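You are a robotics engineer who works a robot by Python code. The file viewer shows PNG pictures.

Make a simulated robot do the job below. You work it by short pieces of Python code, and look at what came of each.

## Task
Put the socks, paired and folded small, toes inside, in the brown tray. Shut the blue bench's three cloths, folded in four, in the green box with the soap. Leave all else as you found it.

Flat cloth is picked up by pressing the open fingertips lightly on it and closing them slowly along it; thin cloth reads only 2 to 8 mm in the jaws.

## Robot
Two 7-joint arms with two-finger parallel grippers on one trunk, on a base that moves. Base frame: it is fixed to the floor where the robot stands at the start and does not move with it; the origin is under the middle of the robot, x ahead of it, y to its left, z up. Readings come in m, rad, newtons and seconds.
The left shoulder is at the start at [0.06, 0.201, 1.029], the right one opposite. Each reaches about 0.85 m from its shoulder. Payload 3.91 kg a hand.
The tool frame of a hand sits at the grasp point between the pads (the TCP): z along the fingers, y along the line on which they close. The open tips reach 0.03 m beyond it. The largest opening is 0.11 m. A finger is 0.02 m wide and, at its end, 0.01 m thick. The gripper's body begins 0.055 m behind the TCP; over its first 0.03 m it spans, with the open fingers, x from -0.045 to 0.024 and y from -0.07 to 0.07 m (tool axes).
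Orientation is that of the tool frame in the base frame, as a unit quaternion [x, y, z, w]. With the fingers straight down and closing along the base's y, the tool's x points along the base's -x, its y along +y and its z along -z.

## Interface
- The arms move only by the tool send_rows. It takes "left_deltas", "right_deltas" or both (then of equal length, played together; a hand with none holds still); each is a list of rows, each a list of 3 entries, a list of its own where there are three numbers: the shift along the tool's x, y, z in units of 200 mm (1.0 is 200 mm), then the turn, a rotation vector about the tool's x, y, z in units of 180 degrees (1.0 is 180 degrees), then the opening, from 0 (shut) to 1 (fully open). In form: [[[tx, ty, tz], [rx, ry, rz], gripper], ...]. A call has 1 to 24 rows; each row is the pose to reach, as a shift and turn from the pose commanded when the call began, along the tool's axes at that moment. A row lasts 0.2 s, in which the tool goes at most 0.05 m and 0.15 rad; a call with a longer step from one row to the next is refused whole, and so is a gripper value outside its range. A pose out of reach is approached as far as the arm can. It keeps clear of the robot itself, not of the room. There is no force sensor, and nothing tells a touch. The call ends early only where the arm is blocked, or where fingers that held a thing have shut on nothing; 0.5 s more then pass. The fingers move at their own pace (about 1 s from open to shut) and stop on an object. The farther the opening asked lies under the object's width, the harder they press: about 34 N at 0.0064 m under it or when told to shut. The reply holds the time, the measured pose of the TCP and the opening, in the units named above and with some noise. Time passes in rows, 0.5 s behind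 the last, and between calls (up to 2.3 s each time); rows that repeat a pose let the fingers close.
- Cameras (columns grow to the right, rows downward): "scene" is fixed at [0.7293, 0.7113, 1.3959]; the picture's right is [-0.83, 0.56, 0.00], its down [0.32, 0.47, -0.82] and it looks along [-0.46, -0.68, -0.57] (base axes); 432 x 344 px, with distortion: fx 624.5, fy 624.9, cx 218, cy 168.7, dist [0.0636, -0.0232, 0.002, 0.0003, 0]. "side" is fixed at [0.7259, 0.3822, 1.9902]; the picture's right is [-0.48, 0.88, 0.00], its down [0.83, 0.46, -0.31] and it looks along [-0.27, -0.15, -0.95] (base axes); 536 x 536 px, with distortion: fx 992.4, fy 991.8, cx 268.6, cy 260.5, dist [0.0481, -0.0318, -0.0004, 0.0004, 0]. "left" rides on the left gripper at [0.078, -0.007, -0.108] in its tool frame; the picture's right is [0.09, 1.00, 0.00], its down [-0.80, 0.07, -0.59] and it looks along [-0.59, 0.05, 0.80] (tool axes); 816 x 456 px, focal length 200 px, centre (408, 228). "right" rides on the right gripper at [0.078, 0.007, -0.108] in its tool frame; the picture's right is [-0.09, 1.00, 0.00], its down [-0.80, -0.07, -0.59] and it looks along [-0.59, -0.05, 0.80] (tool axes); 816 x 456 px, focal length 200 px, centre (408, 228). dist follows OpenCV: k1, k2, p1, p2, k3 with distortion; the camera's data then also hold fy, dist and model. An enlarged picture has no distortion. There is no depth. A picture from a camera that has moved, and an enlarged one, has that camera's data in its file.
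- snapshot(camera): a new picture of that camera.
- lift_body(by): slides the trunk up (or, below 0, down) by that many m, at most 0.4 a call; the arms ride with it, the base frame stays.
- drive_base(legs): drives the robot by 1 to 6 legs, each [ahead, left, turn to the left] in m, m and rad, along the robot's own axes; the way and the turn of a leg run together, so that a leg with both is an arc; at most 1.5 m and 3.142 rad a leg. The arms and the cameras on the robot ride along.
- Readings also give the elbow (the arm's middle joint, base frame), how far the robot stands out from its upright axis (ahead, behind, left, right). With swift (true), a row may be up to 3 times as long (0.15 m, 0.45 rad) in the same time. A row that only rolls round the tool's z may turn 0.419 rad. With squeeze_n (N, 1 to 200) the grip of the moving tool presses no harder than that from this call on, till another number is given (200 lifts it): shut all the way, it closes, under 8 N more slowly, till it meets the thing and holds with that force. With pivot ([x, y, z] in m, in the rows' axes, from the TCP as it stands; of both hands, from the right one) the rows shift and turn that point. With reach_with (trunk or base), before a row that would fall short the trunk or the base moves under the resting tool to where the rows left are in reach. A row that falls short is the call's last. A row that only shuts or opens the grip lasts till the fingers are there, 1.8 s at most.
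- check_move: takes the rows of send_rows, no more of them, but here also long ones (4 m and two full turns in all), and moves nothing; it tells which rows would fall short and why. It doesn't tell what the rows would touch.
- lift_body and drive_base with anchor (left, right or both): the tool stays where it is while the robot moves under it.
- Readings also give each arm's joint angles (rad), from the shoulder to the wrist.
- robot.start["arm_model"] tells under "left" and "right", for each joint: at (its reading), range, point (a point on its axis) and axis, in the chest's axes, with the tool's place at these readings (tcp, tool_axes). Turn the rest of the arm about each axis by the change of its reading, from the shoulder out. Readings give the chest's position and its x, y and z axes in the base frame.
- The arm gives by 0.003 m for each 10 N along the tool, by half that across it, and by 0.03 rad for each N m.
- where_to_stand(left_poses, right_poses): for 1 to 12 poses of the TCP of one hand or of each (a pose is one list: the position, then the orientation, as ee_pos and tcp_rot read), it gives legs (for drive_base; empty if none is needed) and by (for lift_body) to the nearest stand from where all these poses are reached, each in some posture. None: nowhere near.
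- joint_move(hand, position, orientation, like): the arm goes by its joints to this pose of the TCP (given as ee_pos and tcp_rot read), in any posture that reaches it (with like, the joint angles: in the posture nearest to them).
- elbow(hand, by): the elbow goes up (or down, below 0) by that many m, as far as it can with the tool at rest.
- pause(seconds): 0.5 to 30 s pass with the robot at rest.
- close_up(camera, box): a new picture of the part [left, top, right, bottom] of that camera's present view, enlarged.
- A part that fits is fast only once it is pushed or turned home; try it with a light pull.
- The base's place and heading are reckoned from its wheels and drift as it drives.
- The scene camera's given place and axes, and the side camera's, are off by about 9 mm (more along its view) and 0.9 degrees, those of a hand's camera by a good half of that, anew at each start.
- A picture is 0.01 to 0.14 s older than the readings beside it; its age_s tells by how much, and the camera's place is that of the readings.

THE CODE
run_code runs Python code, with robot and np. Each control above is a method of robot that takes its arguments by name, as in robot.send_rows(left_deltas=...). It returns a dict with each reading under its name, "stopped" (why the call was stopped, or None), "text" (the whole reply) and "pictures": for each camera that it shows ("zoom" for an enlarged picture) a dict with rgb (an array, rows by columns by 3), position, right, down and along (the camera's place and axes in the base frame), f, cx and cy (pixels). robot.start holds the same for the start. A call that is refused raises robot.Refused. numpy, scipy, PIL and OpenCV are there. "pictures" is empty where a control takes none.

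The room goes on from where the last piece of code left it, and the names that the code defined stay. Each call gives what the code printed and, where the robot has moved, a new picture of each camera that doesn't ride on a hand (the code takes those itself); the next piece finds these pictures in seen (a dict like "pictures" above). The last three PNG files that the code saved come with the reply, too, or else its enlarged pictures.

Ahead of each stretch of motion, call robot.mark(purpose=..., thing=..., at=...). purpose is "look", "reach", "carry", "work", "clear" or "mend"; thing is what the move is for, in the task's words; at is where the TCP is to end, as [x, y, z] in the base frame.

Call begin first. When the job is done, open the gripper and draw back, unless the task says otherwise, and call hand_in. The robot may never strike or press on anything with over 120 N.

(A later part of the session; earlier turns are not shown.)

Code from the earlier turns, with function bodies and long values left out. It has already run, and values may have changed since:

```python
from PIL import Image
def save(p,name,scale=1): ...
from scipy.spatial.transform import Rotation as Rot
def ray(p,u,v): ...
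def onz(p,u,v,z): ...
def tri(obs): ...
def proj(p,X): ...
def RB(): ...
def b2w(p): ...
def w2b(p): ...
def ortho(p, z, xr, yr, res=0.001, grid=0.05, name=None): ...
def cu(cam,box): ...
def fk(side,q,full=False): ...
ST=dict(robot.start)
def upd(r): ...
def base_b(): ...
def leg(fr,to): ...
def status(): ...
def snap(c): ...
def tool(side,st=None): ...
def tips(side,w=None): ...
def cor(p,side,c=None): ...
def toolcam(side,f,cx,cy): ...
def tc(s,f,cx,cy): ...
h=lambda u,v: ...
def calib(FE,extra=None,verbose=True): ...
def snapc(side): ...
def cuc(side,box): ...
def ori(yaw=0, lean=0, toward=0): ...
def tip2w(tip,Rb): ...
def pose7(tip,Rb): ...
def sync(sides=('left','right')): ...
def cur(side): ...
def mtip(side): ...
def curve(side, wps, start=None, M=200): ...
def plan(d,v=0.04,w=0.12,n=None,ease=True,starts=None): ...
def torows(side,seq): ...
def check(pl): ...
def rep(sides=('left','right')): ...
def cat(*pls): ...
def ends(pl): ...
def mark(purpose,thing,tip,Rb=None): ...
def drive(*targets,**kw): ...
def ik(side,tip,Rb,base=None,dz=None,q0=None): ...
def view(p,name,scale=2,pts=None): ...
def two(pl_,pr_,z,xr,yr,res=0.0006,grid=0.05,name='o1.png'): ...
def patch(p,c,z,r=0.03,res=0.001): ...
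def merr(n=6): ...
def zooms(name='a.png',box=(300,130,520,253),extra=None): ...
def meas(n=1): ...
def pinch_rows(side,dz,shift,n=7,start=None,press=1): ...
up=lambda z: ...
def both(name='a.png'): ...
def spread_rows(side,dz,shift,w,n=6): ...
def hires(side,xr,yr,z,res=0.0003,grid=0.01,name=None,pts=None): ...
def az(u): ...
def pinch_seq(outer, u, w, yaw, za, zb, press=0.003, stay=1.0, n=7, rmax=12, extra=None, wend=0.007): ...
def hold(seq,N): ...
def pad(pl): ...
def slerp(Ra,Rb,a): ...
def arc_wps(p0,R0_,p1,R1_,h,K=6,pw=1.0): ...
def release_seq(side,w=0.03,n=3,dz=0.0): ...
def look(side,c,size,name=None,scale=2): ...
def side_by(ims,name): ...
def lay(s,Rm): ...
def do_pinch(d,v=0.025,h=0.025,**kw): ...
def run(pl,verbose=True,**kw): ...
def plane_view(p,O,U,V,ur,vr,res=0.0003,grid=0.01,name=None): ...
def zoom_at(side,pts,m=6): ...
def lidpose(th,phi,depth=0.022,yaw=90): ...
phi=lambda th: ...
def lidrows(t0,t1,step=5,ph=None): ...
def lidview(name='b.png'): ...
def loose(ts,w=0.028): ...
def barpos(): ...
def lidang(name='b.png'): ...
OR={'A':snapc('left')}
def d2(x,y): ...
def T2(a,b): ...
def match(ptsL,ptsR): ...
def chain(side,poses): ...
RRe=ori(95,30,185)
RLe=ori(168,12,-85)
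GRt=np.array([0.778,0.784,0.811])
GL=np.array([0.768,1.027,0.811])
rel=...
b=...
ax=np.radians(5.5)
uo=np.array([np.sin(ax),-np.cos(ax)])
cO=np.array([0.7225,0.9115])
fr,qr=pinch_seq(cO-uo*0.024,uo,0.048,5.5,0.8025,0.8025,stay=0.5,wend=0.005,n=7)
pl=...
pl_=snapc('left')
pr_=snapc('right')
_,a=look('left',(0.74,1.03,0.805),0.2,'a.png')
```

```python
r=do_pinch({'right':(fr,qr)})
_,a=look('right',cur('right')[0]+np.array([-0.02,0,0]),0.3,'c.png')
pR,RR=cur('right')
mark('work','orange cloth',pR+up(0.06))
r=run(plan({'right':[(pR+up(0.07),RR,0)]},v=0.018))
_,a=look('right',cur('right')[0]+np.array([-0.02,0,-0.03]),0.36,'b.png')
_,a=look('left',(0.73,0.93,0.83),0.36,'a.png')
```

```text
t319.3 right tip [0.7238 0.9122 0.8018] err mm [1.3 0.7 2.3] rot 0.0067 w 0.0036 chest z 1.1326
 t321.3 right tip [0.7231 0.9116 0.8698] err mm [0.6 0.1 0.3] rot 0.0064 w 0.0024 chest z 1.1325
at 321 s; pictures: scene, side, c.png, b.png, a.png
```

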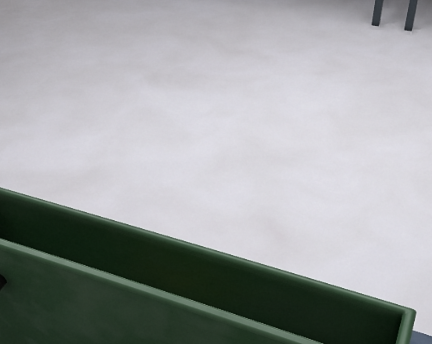

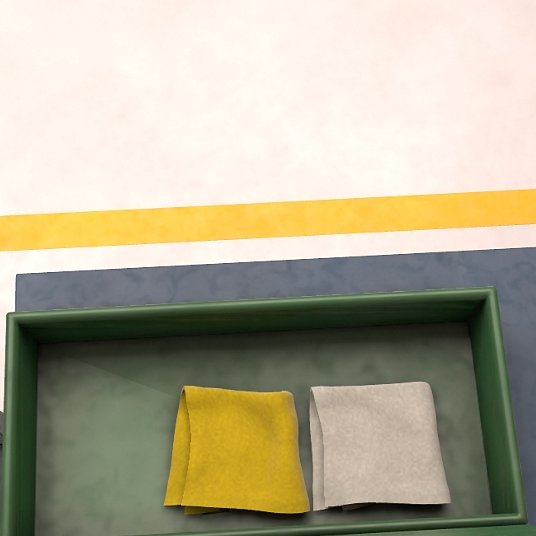

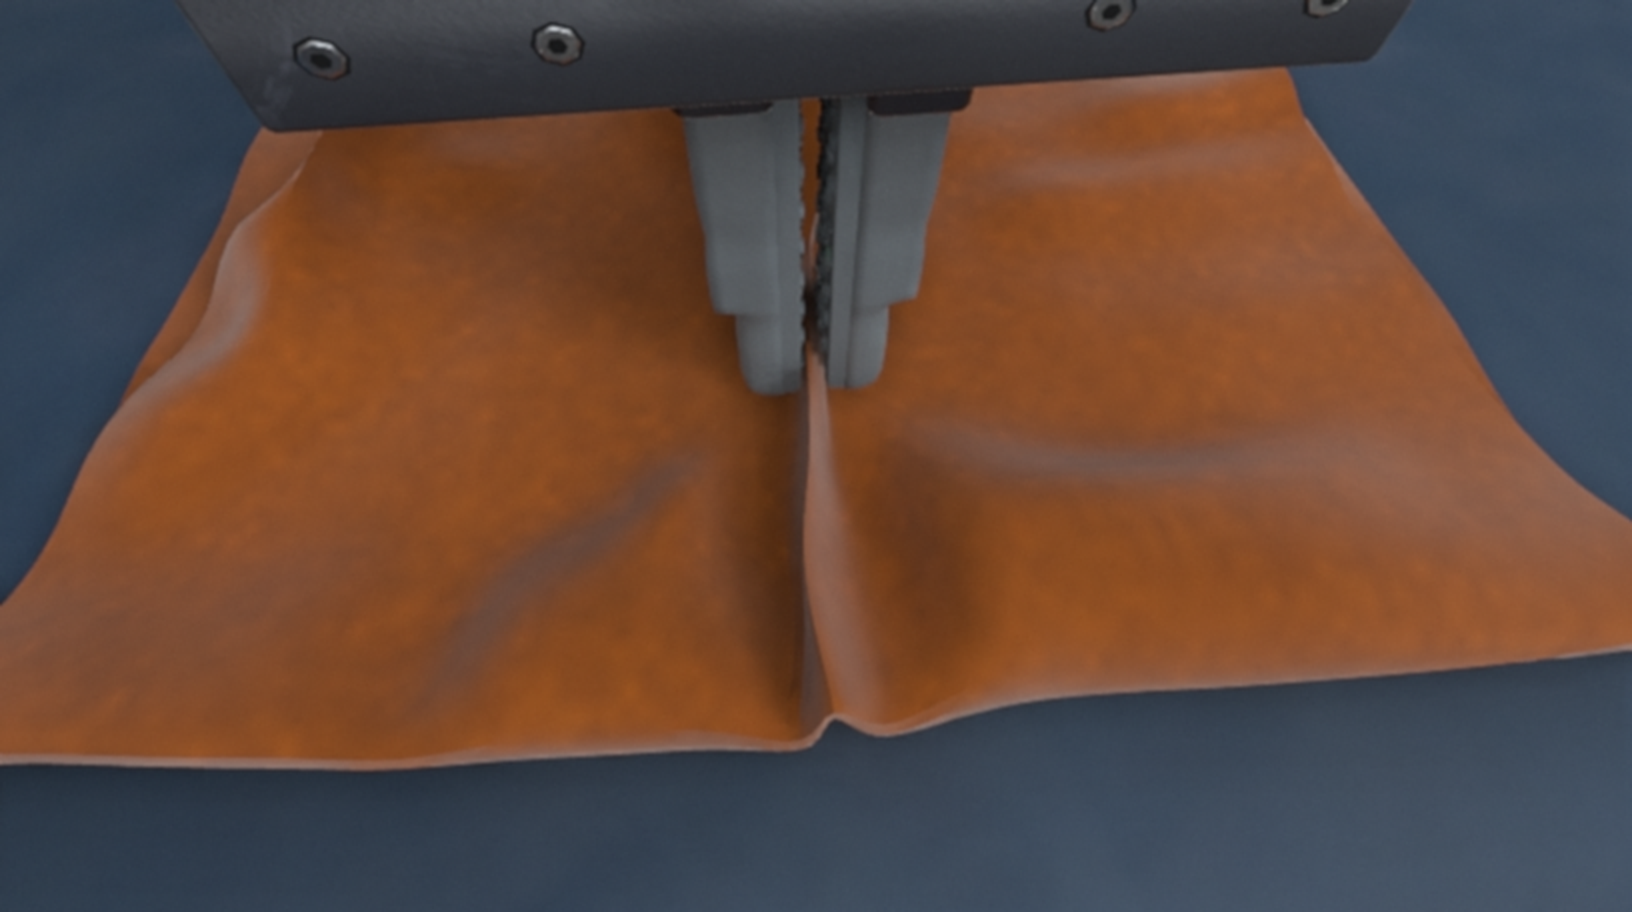

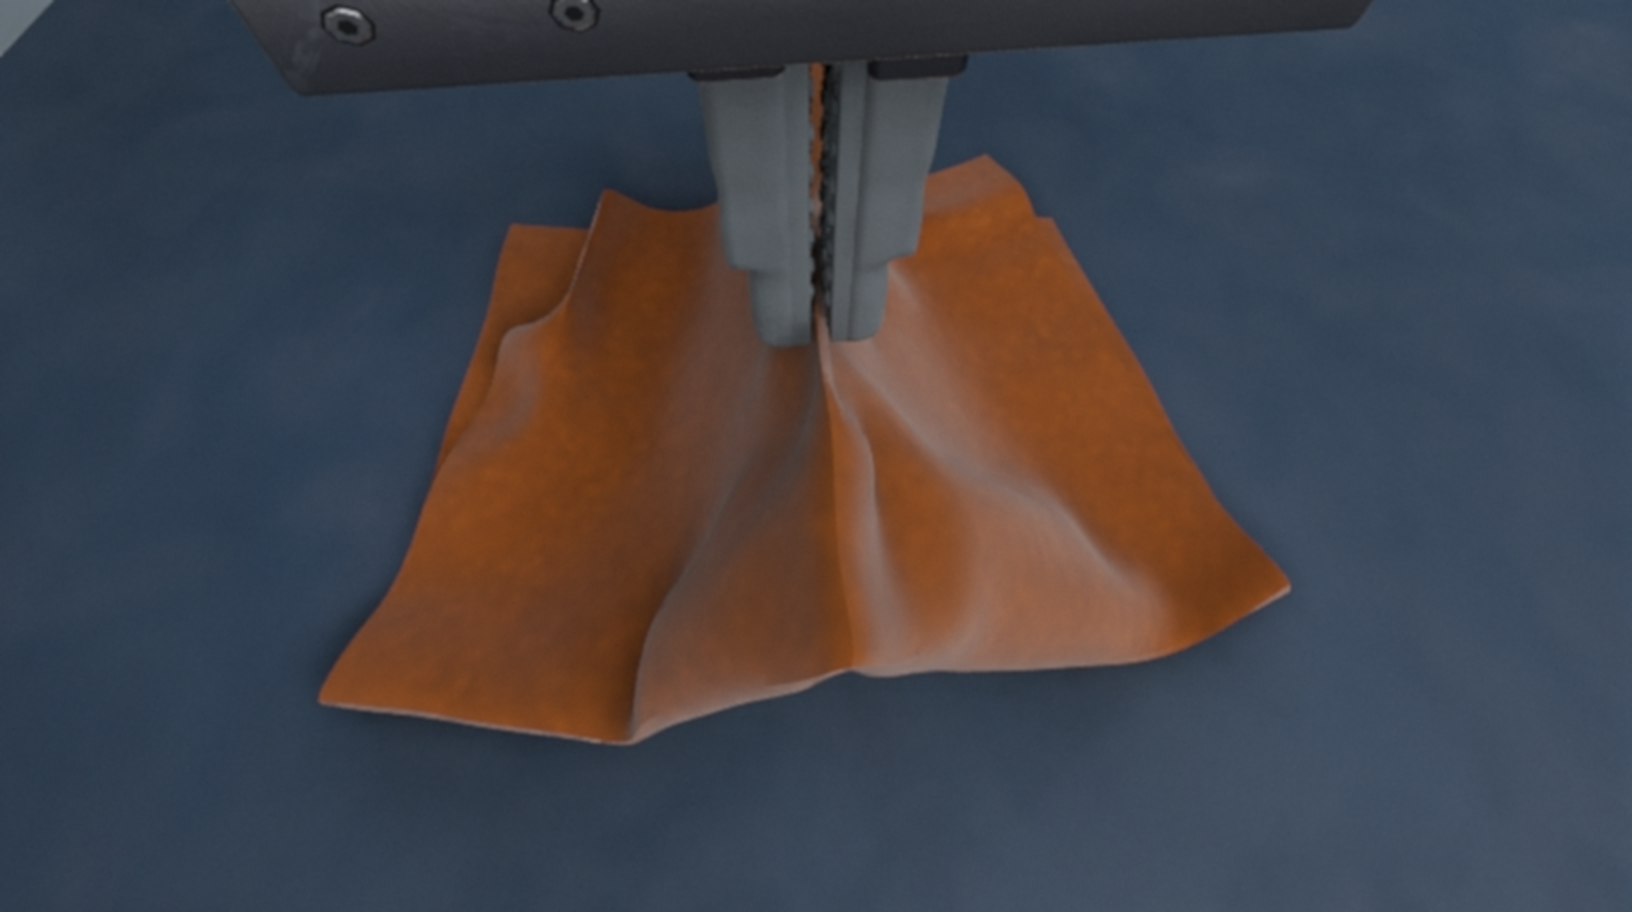

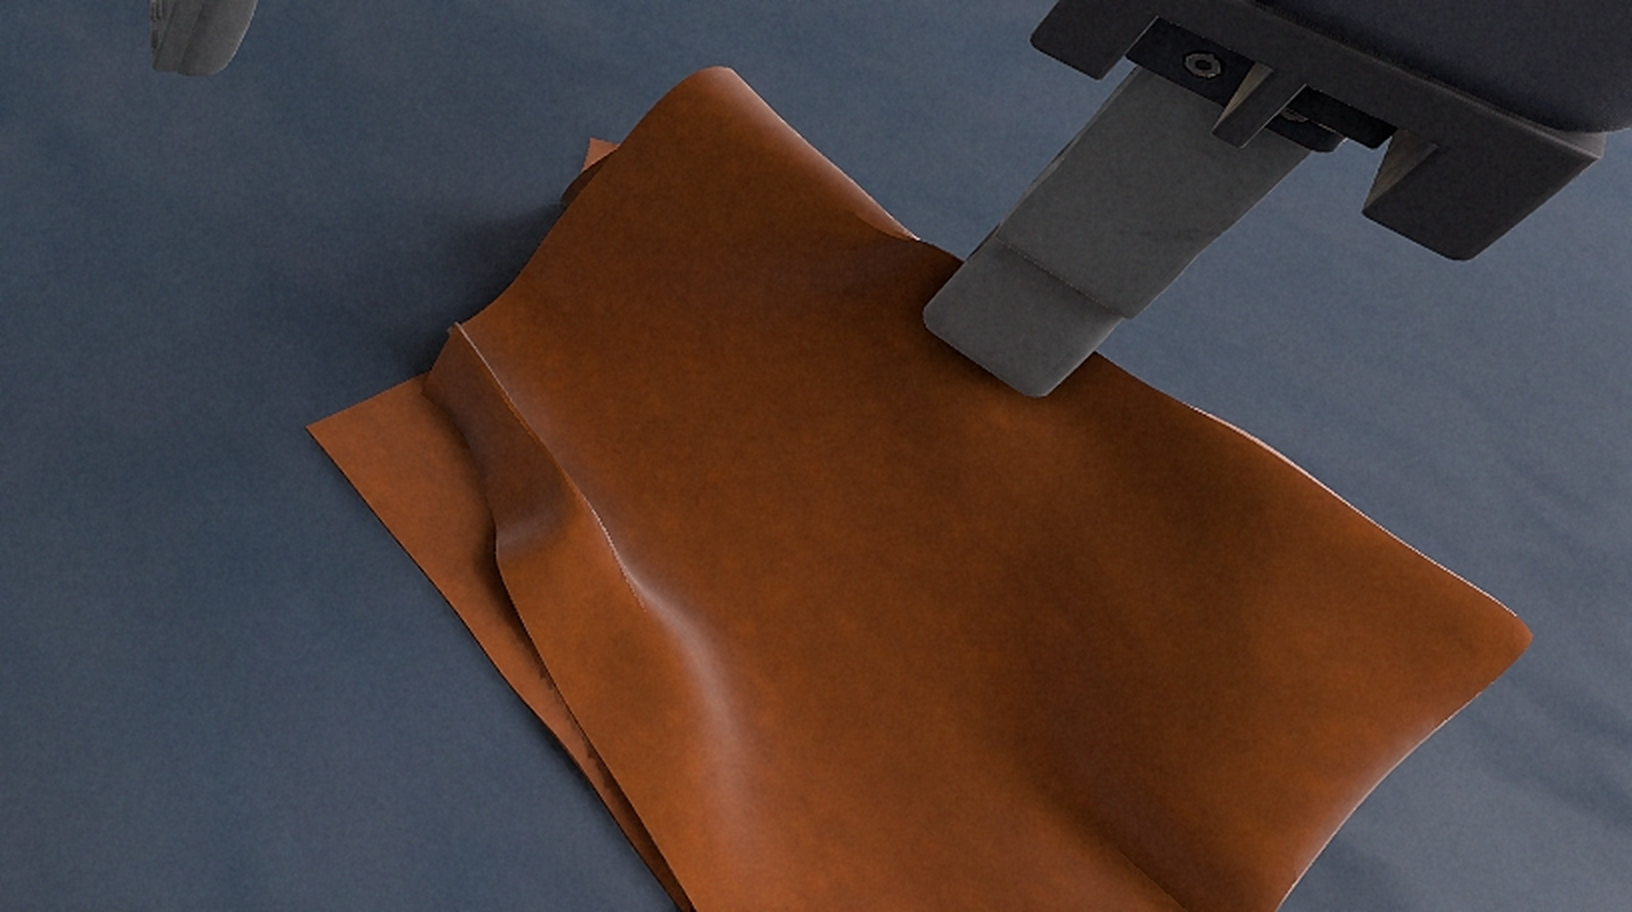

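```python
pR,RR=cur('right')
mark('work','orange cloth',[0.72,0.905,0.96])
r=run(plan({'right':[(np.array([0.7225,0.9115,0.96]),RR,0)]},v=0.022))
_,a=look('right',cur('right')[0]+np.array([-0.02,0,-0.05]),0.36,'b.png')
_,a=look('left',(0.73,0.915,0.89),0.42,'a.png')
```

```text
t322.9 right tip [0.7229 0.9119 0.96  ] err mm [0.4 0.4 0. ] rot 0.0064 w 0.0026 chest z 1.1325
at 323 s; pictures: scene, side, b.png, a.png
```

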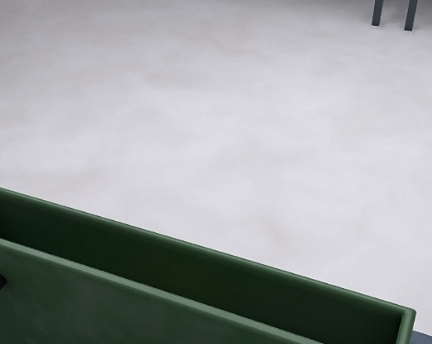

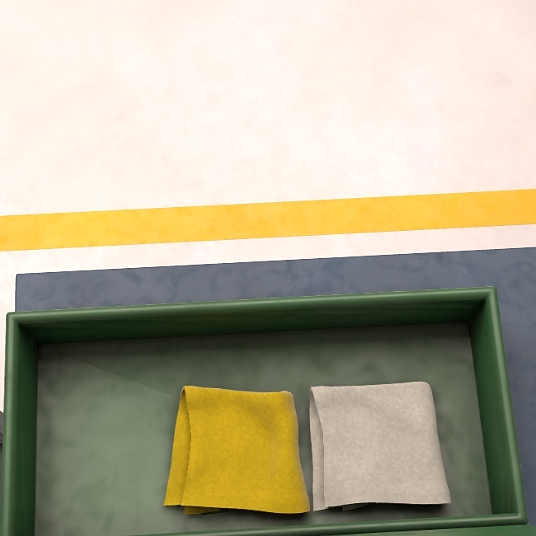

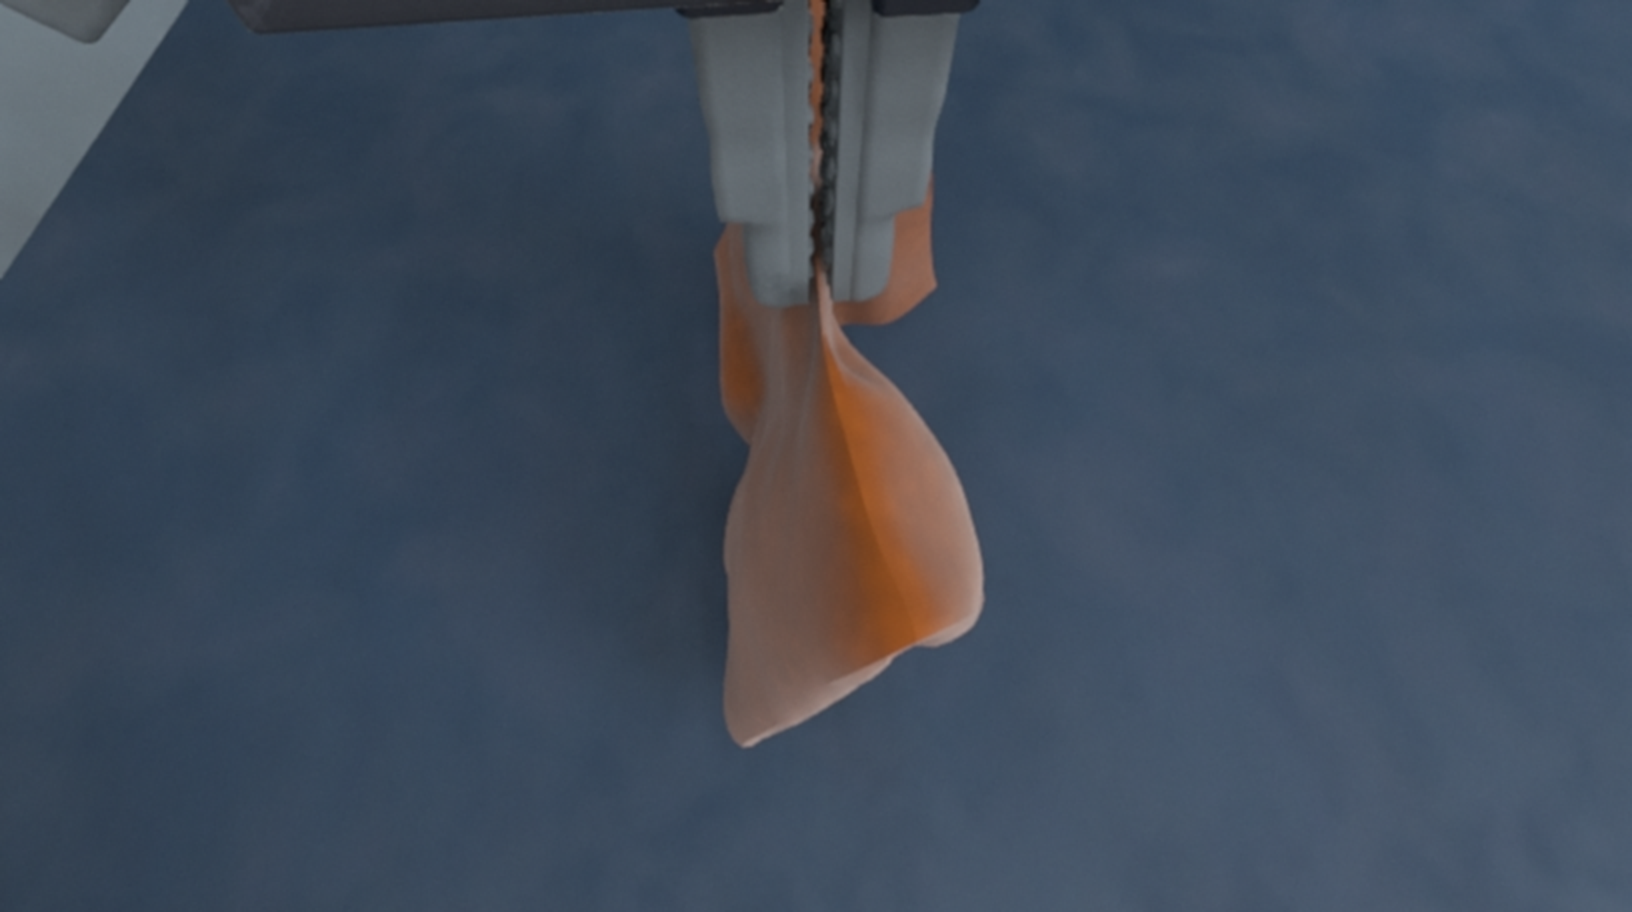

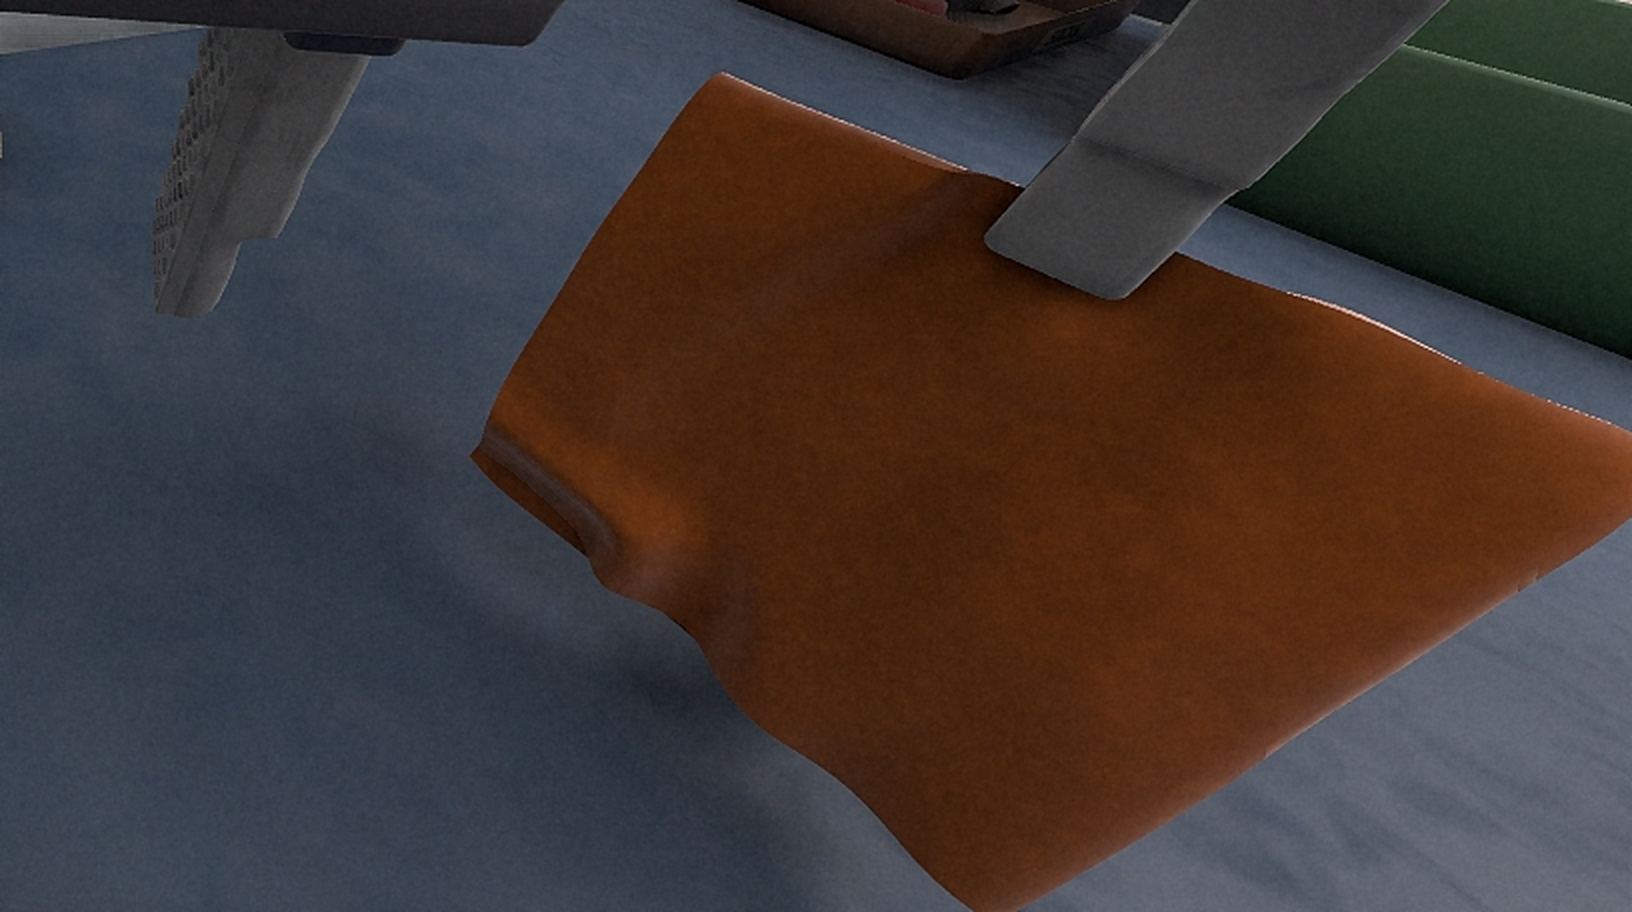

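```python
pl_=snapc('left');pr_=snapc('right')
plane_view(pl_,[0.7225,0.918,0.96],[-np.cos(ax),-np.sin(ax),0],[0,0,1],(-0.11,0.11),(-0.17,0.04),0.0003,0.01,'o1.png')
view(pl_,'a.png')
a=ortho(OR['F'],0.80,(0.98,1.16),(0.90,1.08),0.0003,0.01);b=ortho(OR['F'],0.828,(0.98,1.16),(0.90,1.08),0.0003,0.01);c=ortho(pl_,0.828,(0.98,1.16),(0.90,1.08),0.0003,0.01)
M=Image.new('RGB',(a.width*3+12,a.height));M.paste(a,(0,0));M.paste(b,(a.width+6,0));M.paste(c,(2*a.width+12,0));M.save('o2.png')
```

```text
at 325 s; pictures: o1.png, a.png, o2.png
```

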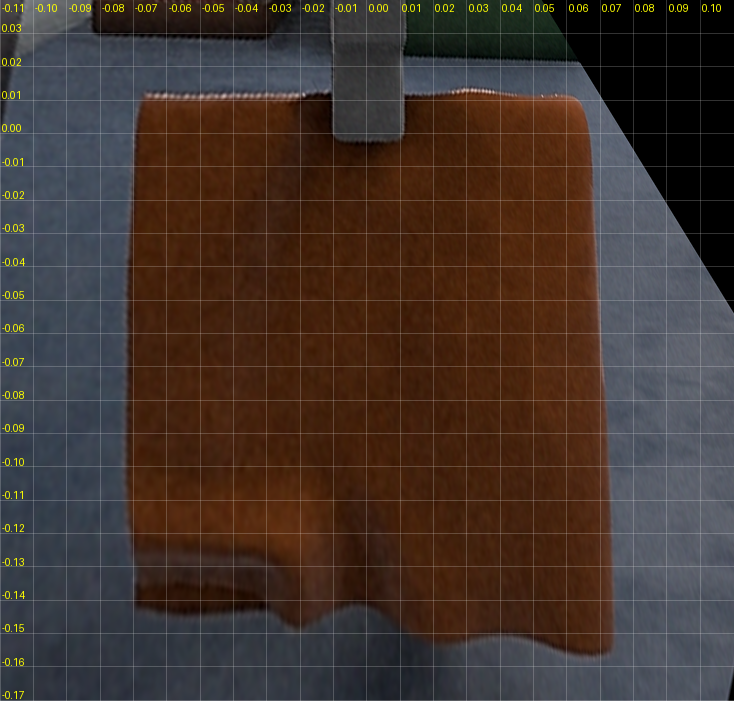

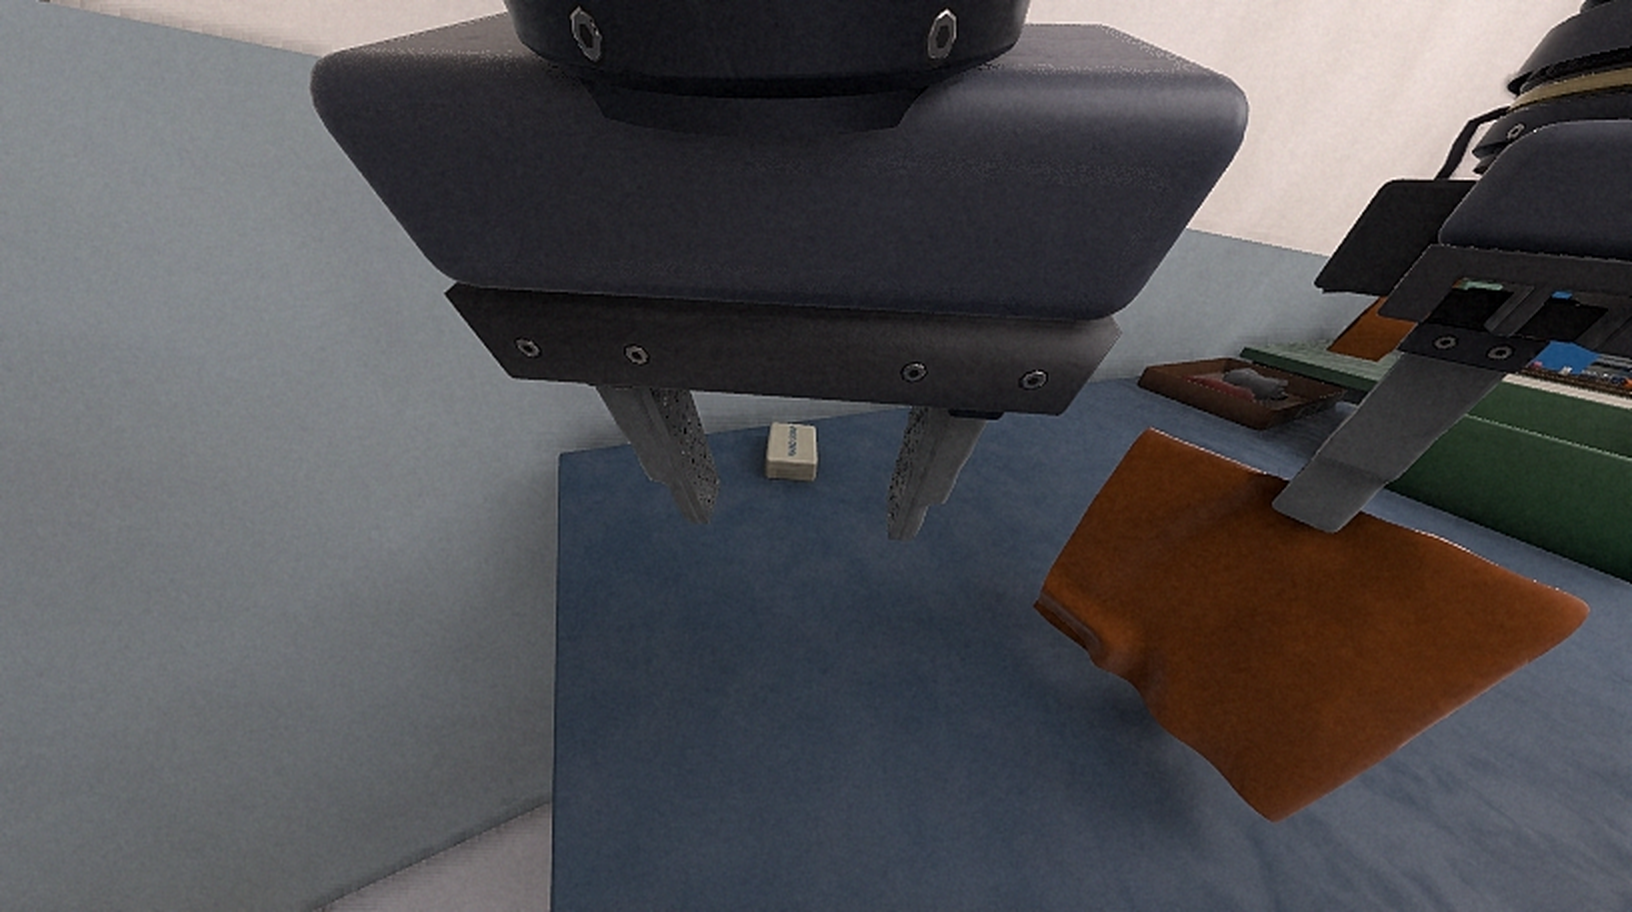

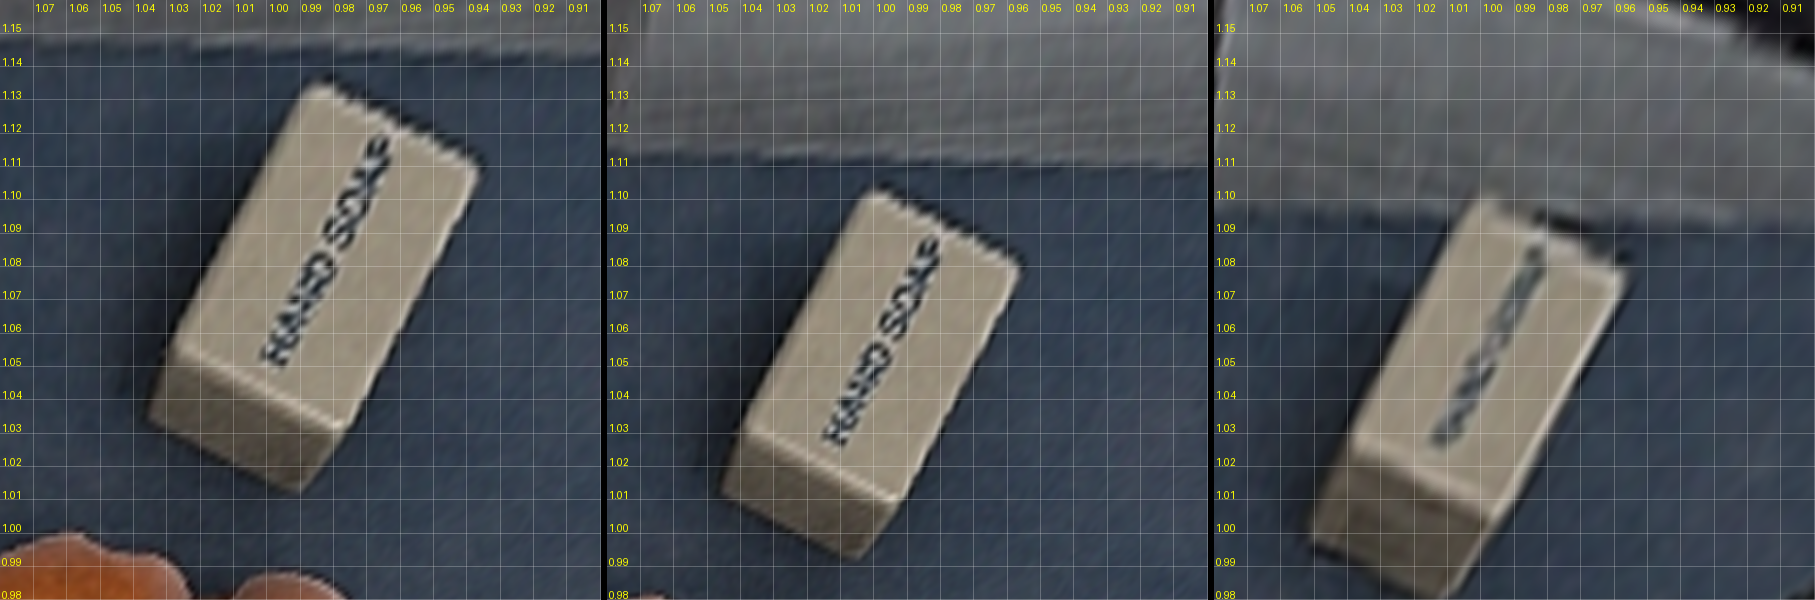

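```python
Rs=ori(-27,37,-27);Ts=np.array([1.059,0.9955,0.8105]);zs=Rs[:,2]
mark('reach','soap',Ts,Rs)
pl=plan({'left':[(np.array([0.93,1.065,0.905]),ori(-29,32,-32),0.074),(Ts-0.03*zs+up(0.022),Rs,0.074)],
         'right':[(np.array([0.70,0.80,1.03]),ori(3),0),(np.array([0.678,0.66,1.085]),ori(0,8,-90),0)]},v=0.028)
r=run(pl);status()
hires('left',(0.99,1.13),(0.93,1.07),0.825,0.0002,0.01,name='o1.png',pts=[Ts[:2],Ts[:2]+0.037*Rs[:2,1],Ts[:2]-0.037*Rs[:2,1]])
view(snapc('left'),'a.png')
_,a=look('right',cur('right')[0]+np.array([-0.02,0,-0.05]),0.36,'b.png')
```

```text
t327.9 left tip [1.043  1.0039 0.8558] err mm [ 0.1  0.2 -0.6] rot 0.0015 w 0.0722 chest z 1.1325
 t327.9 right tip [0.678  0.6589 1.0855] err mm [-0.  -1.1  0.5] rot 0.0047 w 0.0024 chest z 1.1325
t 327.9 stopped None base [ 0.2716  0.859  -0.0098] chest z 1.1325
  left [1.027  1.0122 0.8798] w 0.0722 q [0.176, 1.297, 0.26, 0.876, -0.424, 0.433, -0.408] elb [0.6538 1.1431 1.199 ]
  right [0.678  0.6632 1.1152] w 0.0024 q [-0.637, 0.3, -0.435, 1.841, -0.387, 1.166, 0.382] elb [0.4093 0.6027 1.456 ]
at 329 s; pictures: scene, side, o1.png, a.png, b.png
```

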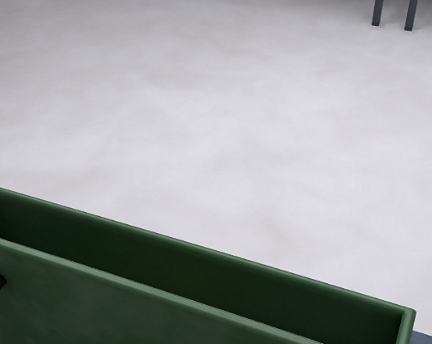

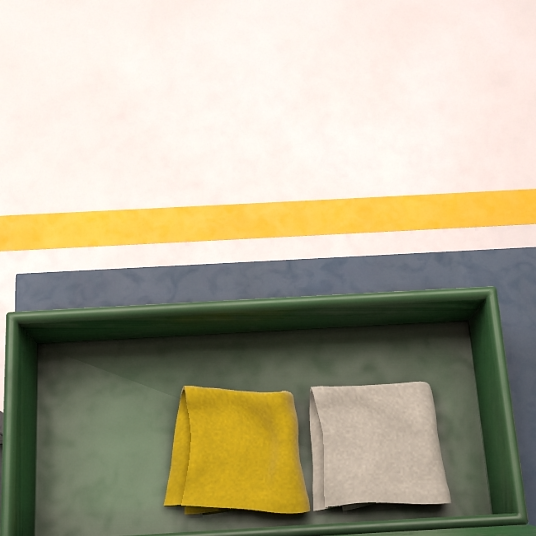

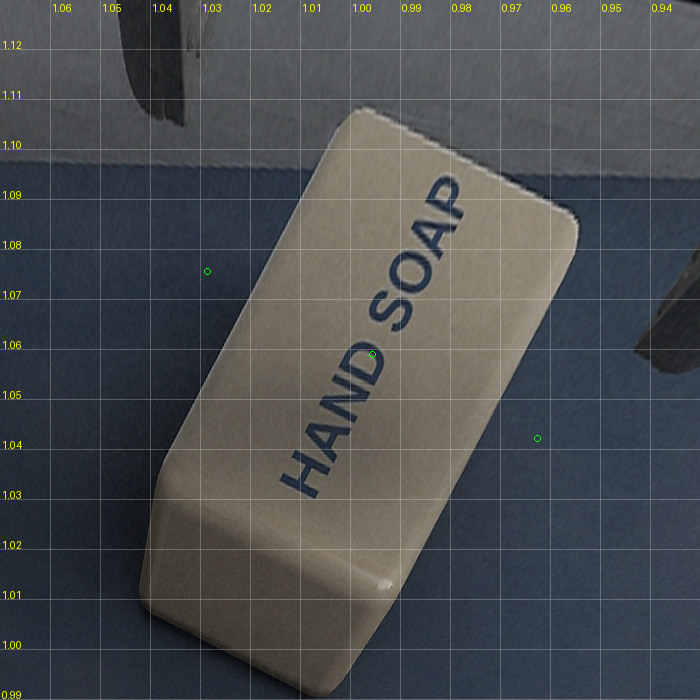

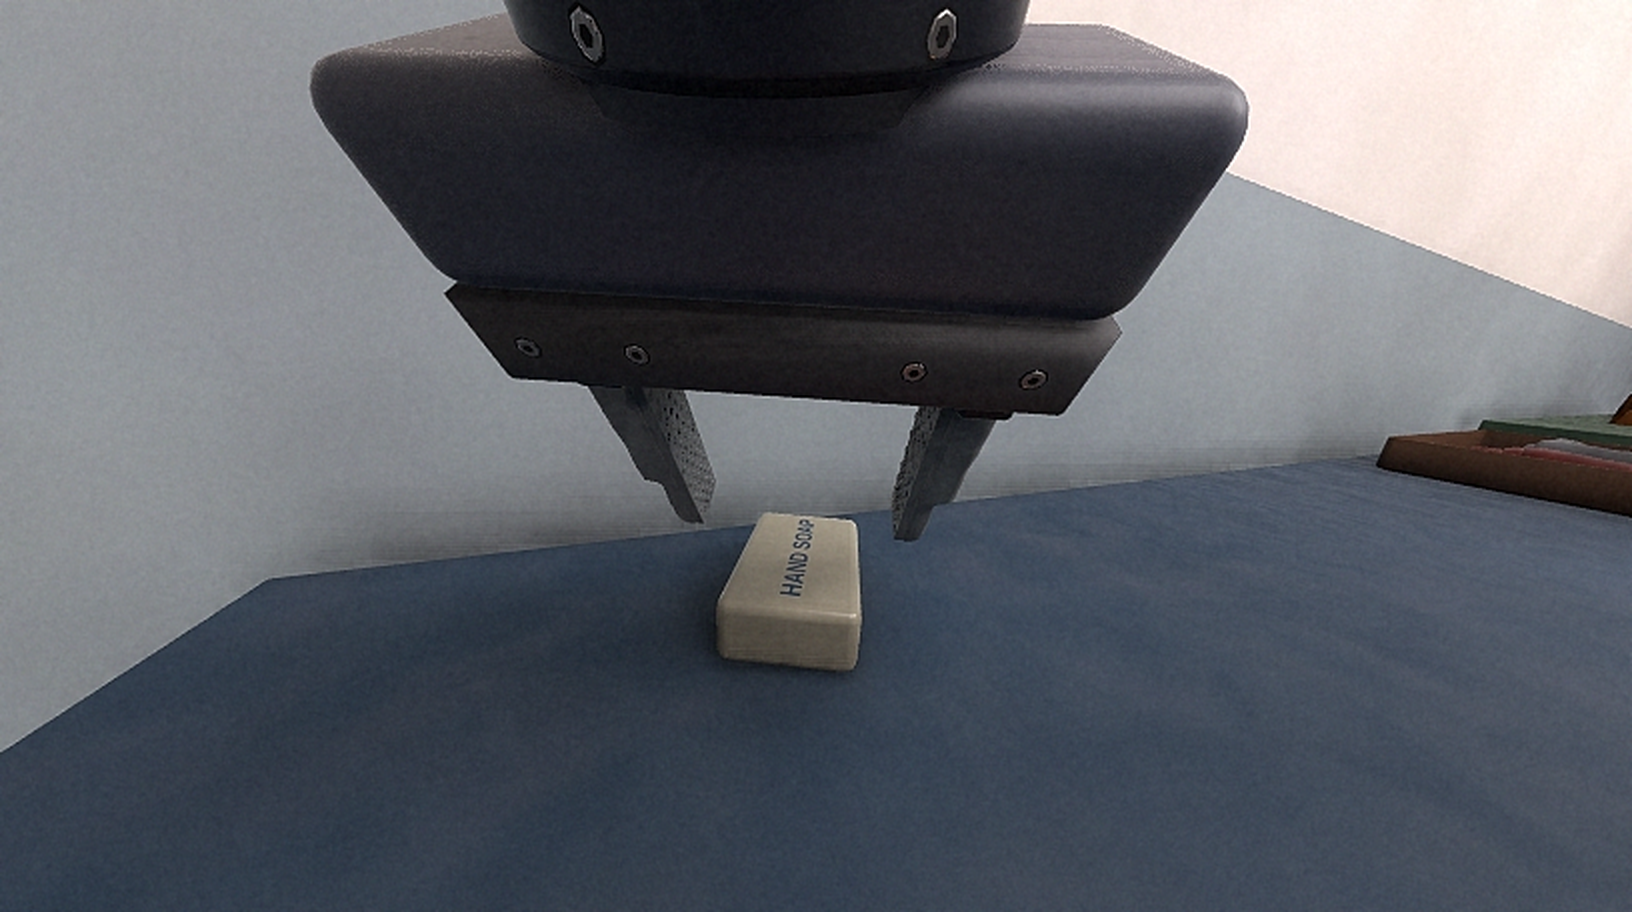

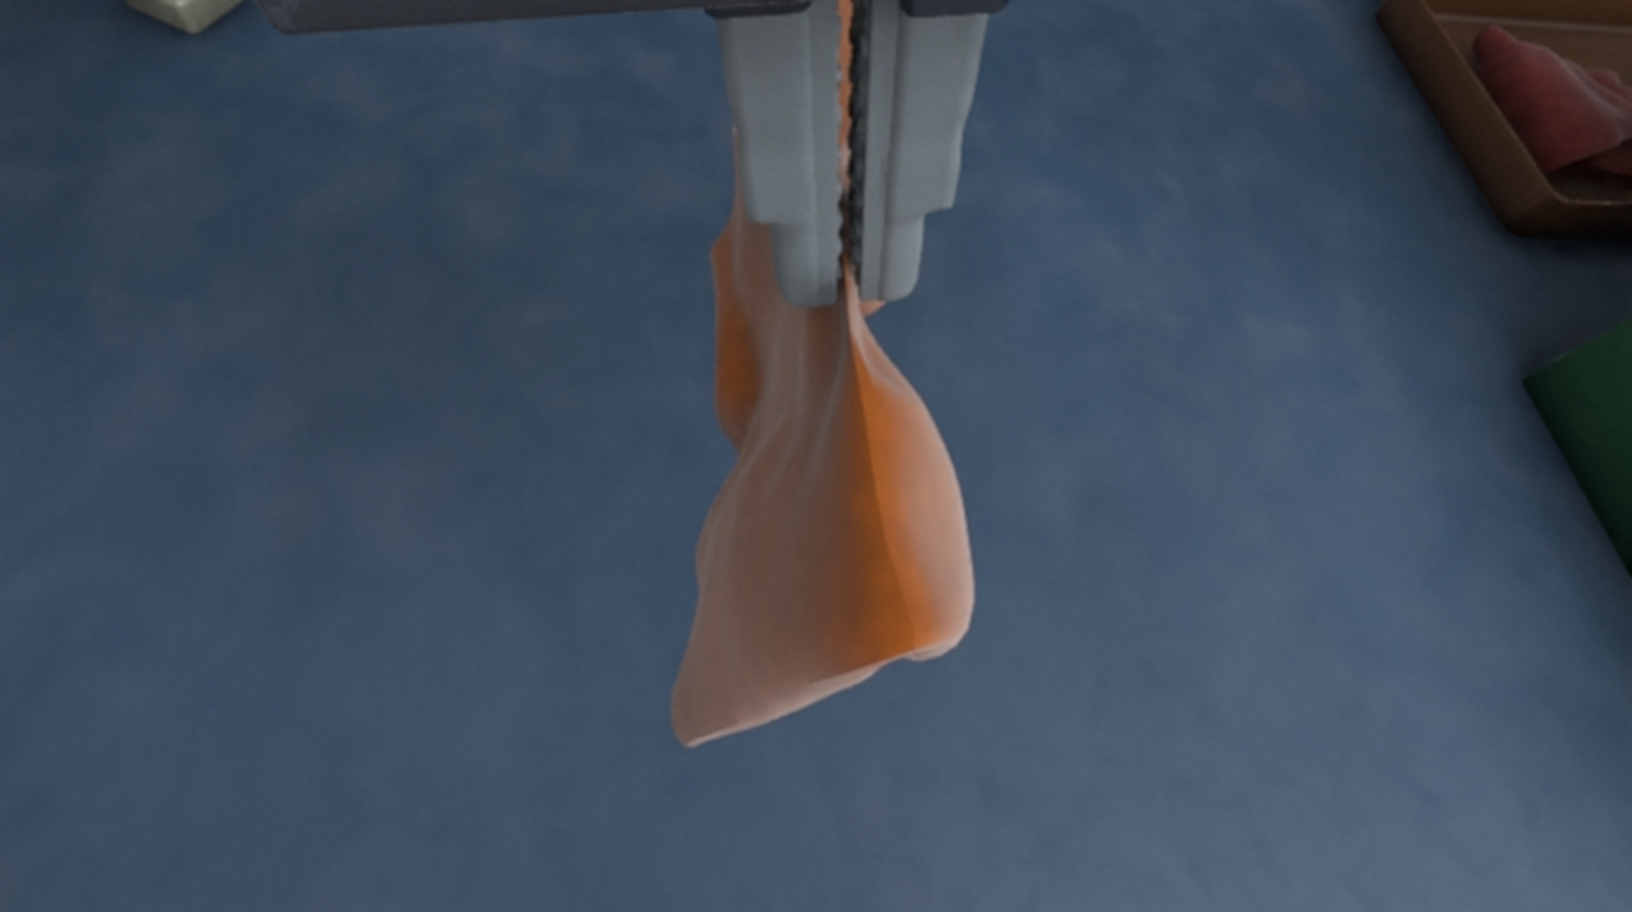

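```python
a=plan({'left':[(Ts-0.012*zs+up(0.004),Rs,0.074),(Ts,Rs,0.072)]},v=0.02)
pl=cat(a,{'left':[(Ts,Rs,0.072),(Ts,Rs,0.0)]})
r=run(pl,squeeze_n=20)
status()
w=ST['left_gripper'] if 'left_gripper' in ST else None
view(snapc('left'),'a.png')
```

```text
t330.9 left tip [1.059  0.9966 0.8099] err mm [-0.   1.1 -0.6] rot 0.0014 w 0.0548 chest z 1.1325
t 330.9 stopped None base [ 0.2716  0.859  -0.0098] chest z 1.1325
  left [1.0429 1.0048 0.8339] w 0.0548 q [0.176, 1.461, 0.286, 0.684, -0.421, 0.459, -0.468] elb [0.6635 1.1265 1.148 ]
  right [0.6778 0.6635 1.1145] w 0.0024 q [-0.637, 0.3, -0.433, 1.843, -0.389, 1.162, 0.384] elb [0.4093 0.6027 1.456 ]
at 331 s; pictures: scene, side, a.png
```

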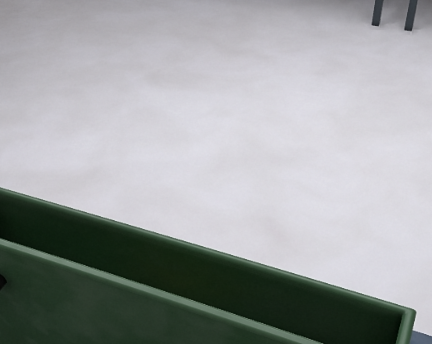

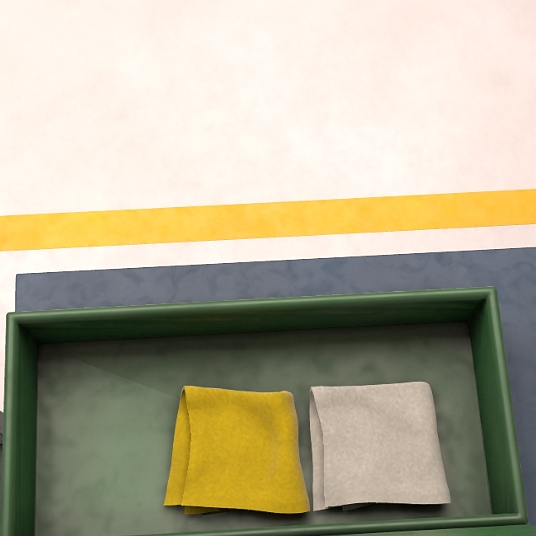

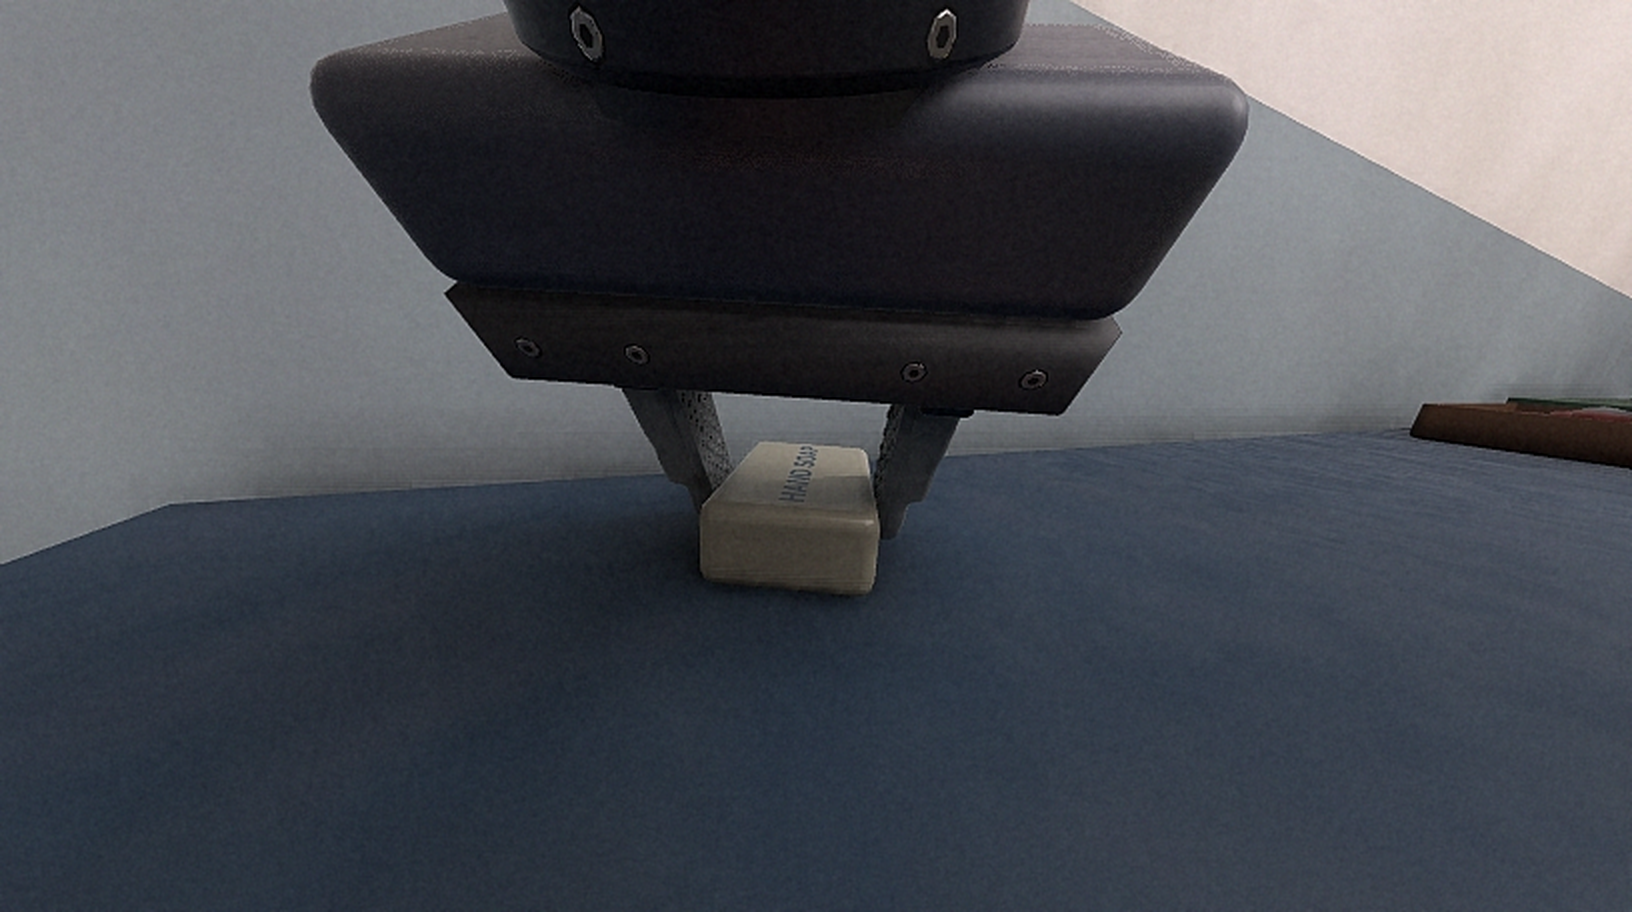

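```python
mark('carry','soap',[0.70,0.96,1.0],ori(-80,37,-80))
pl=plan({'left':[(Ts+np.array([-0.008,0.003,0.03]),Rs,0),(np.array([0.90,0.99,0.94]),ori(-50,37,-50),0),(np.array([0.70,0.96,1.0]),ori(-80,37,-80),0)]},v=0.04)
r=run(pl)
mark('carry','orange cloth',[0.665,-0.17,0.82])
drive([0.272,0.25,0.0])
pl_=snapc('left');pr_=snapc('right')
view(pl_,'a.png');view(pr_,'b.png')
a=ortho(pr_,0.92,(0.48,0.82),(-0.36,0.26),0.0005,0.02);b=ortho(pr_,0.818,(0.48,0.82),(-0.36,0.26),0.0005,0.02)
M=Image.new('RGB',(a.width,a.height*2+6));M.paste(a,(0,0));M.paste(b,(0,a.height+6));M.save('o1.png')
```

```text
t333.9 left tip [0.6998 0.9604 0.9997] err mm [-0.2  0.4 -0.3] rot 0.0033 w 0.0548 chest z 1.1323
t 337.2 stopped None base [ 0.2707  0.2524 -0.0028] chest z 1.1323
  left [0.6949 0.3733 1.0236] w 0.0548 q [0.785, 0.63, 0.937, 2.018, -0.365, 0.621, -1.107] elb [0.4715 0.6818 1.341 ]
  right [0.677  0.0588 1.1143] w 0.0024 q [-0.635, 0.304, -0.433, 1.84, -0.387, 1.164, 0.382] elb [ 0.4099 -0.0019  1.456 ]
at 337 s; pictures: scene, side, a.png, b.png, o1.png
```

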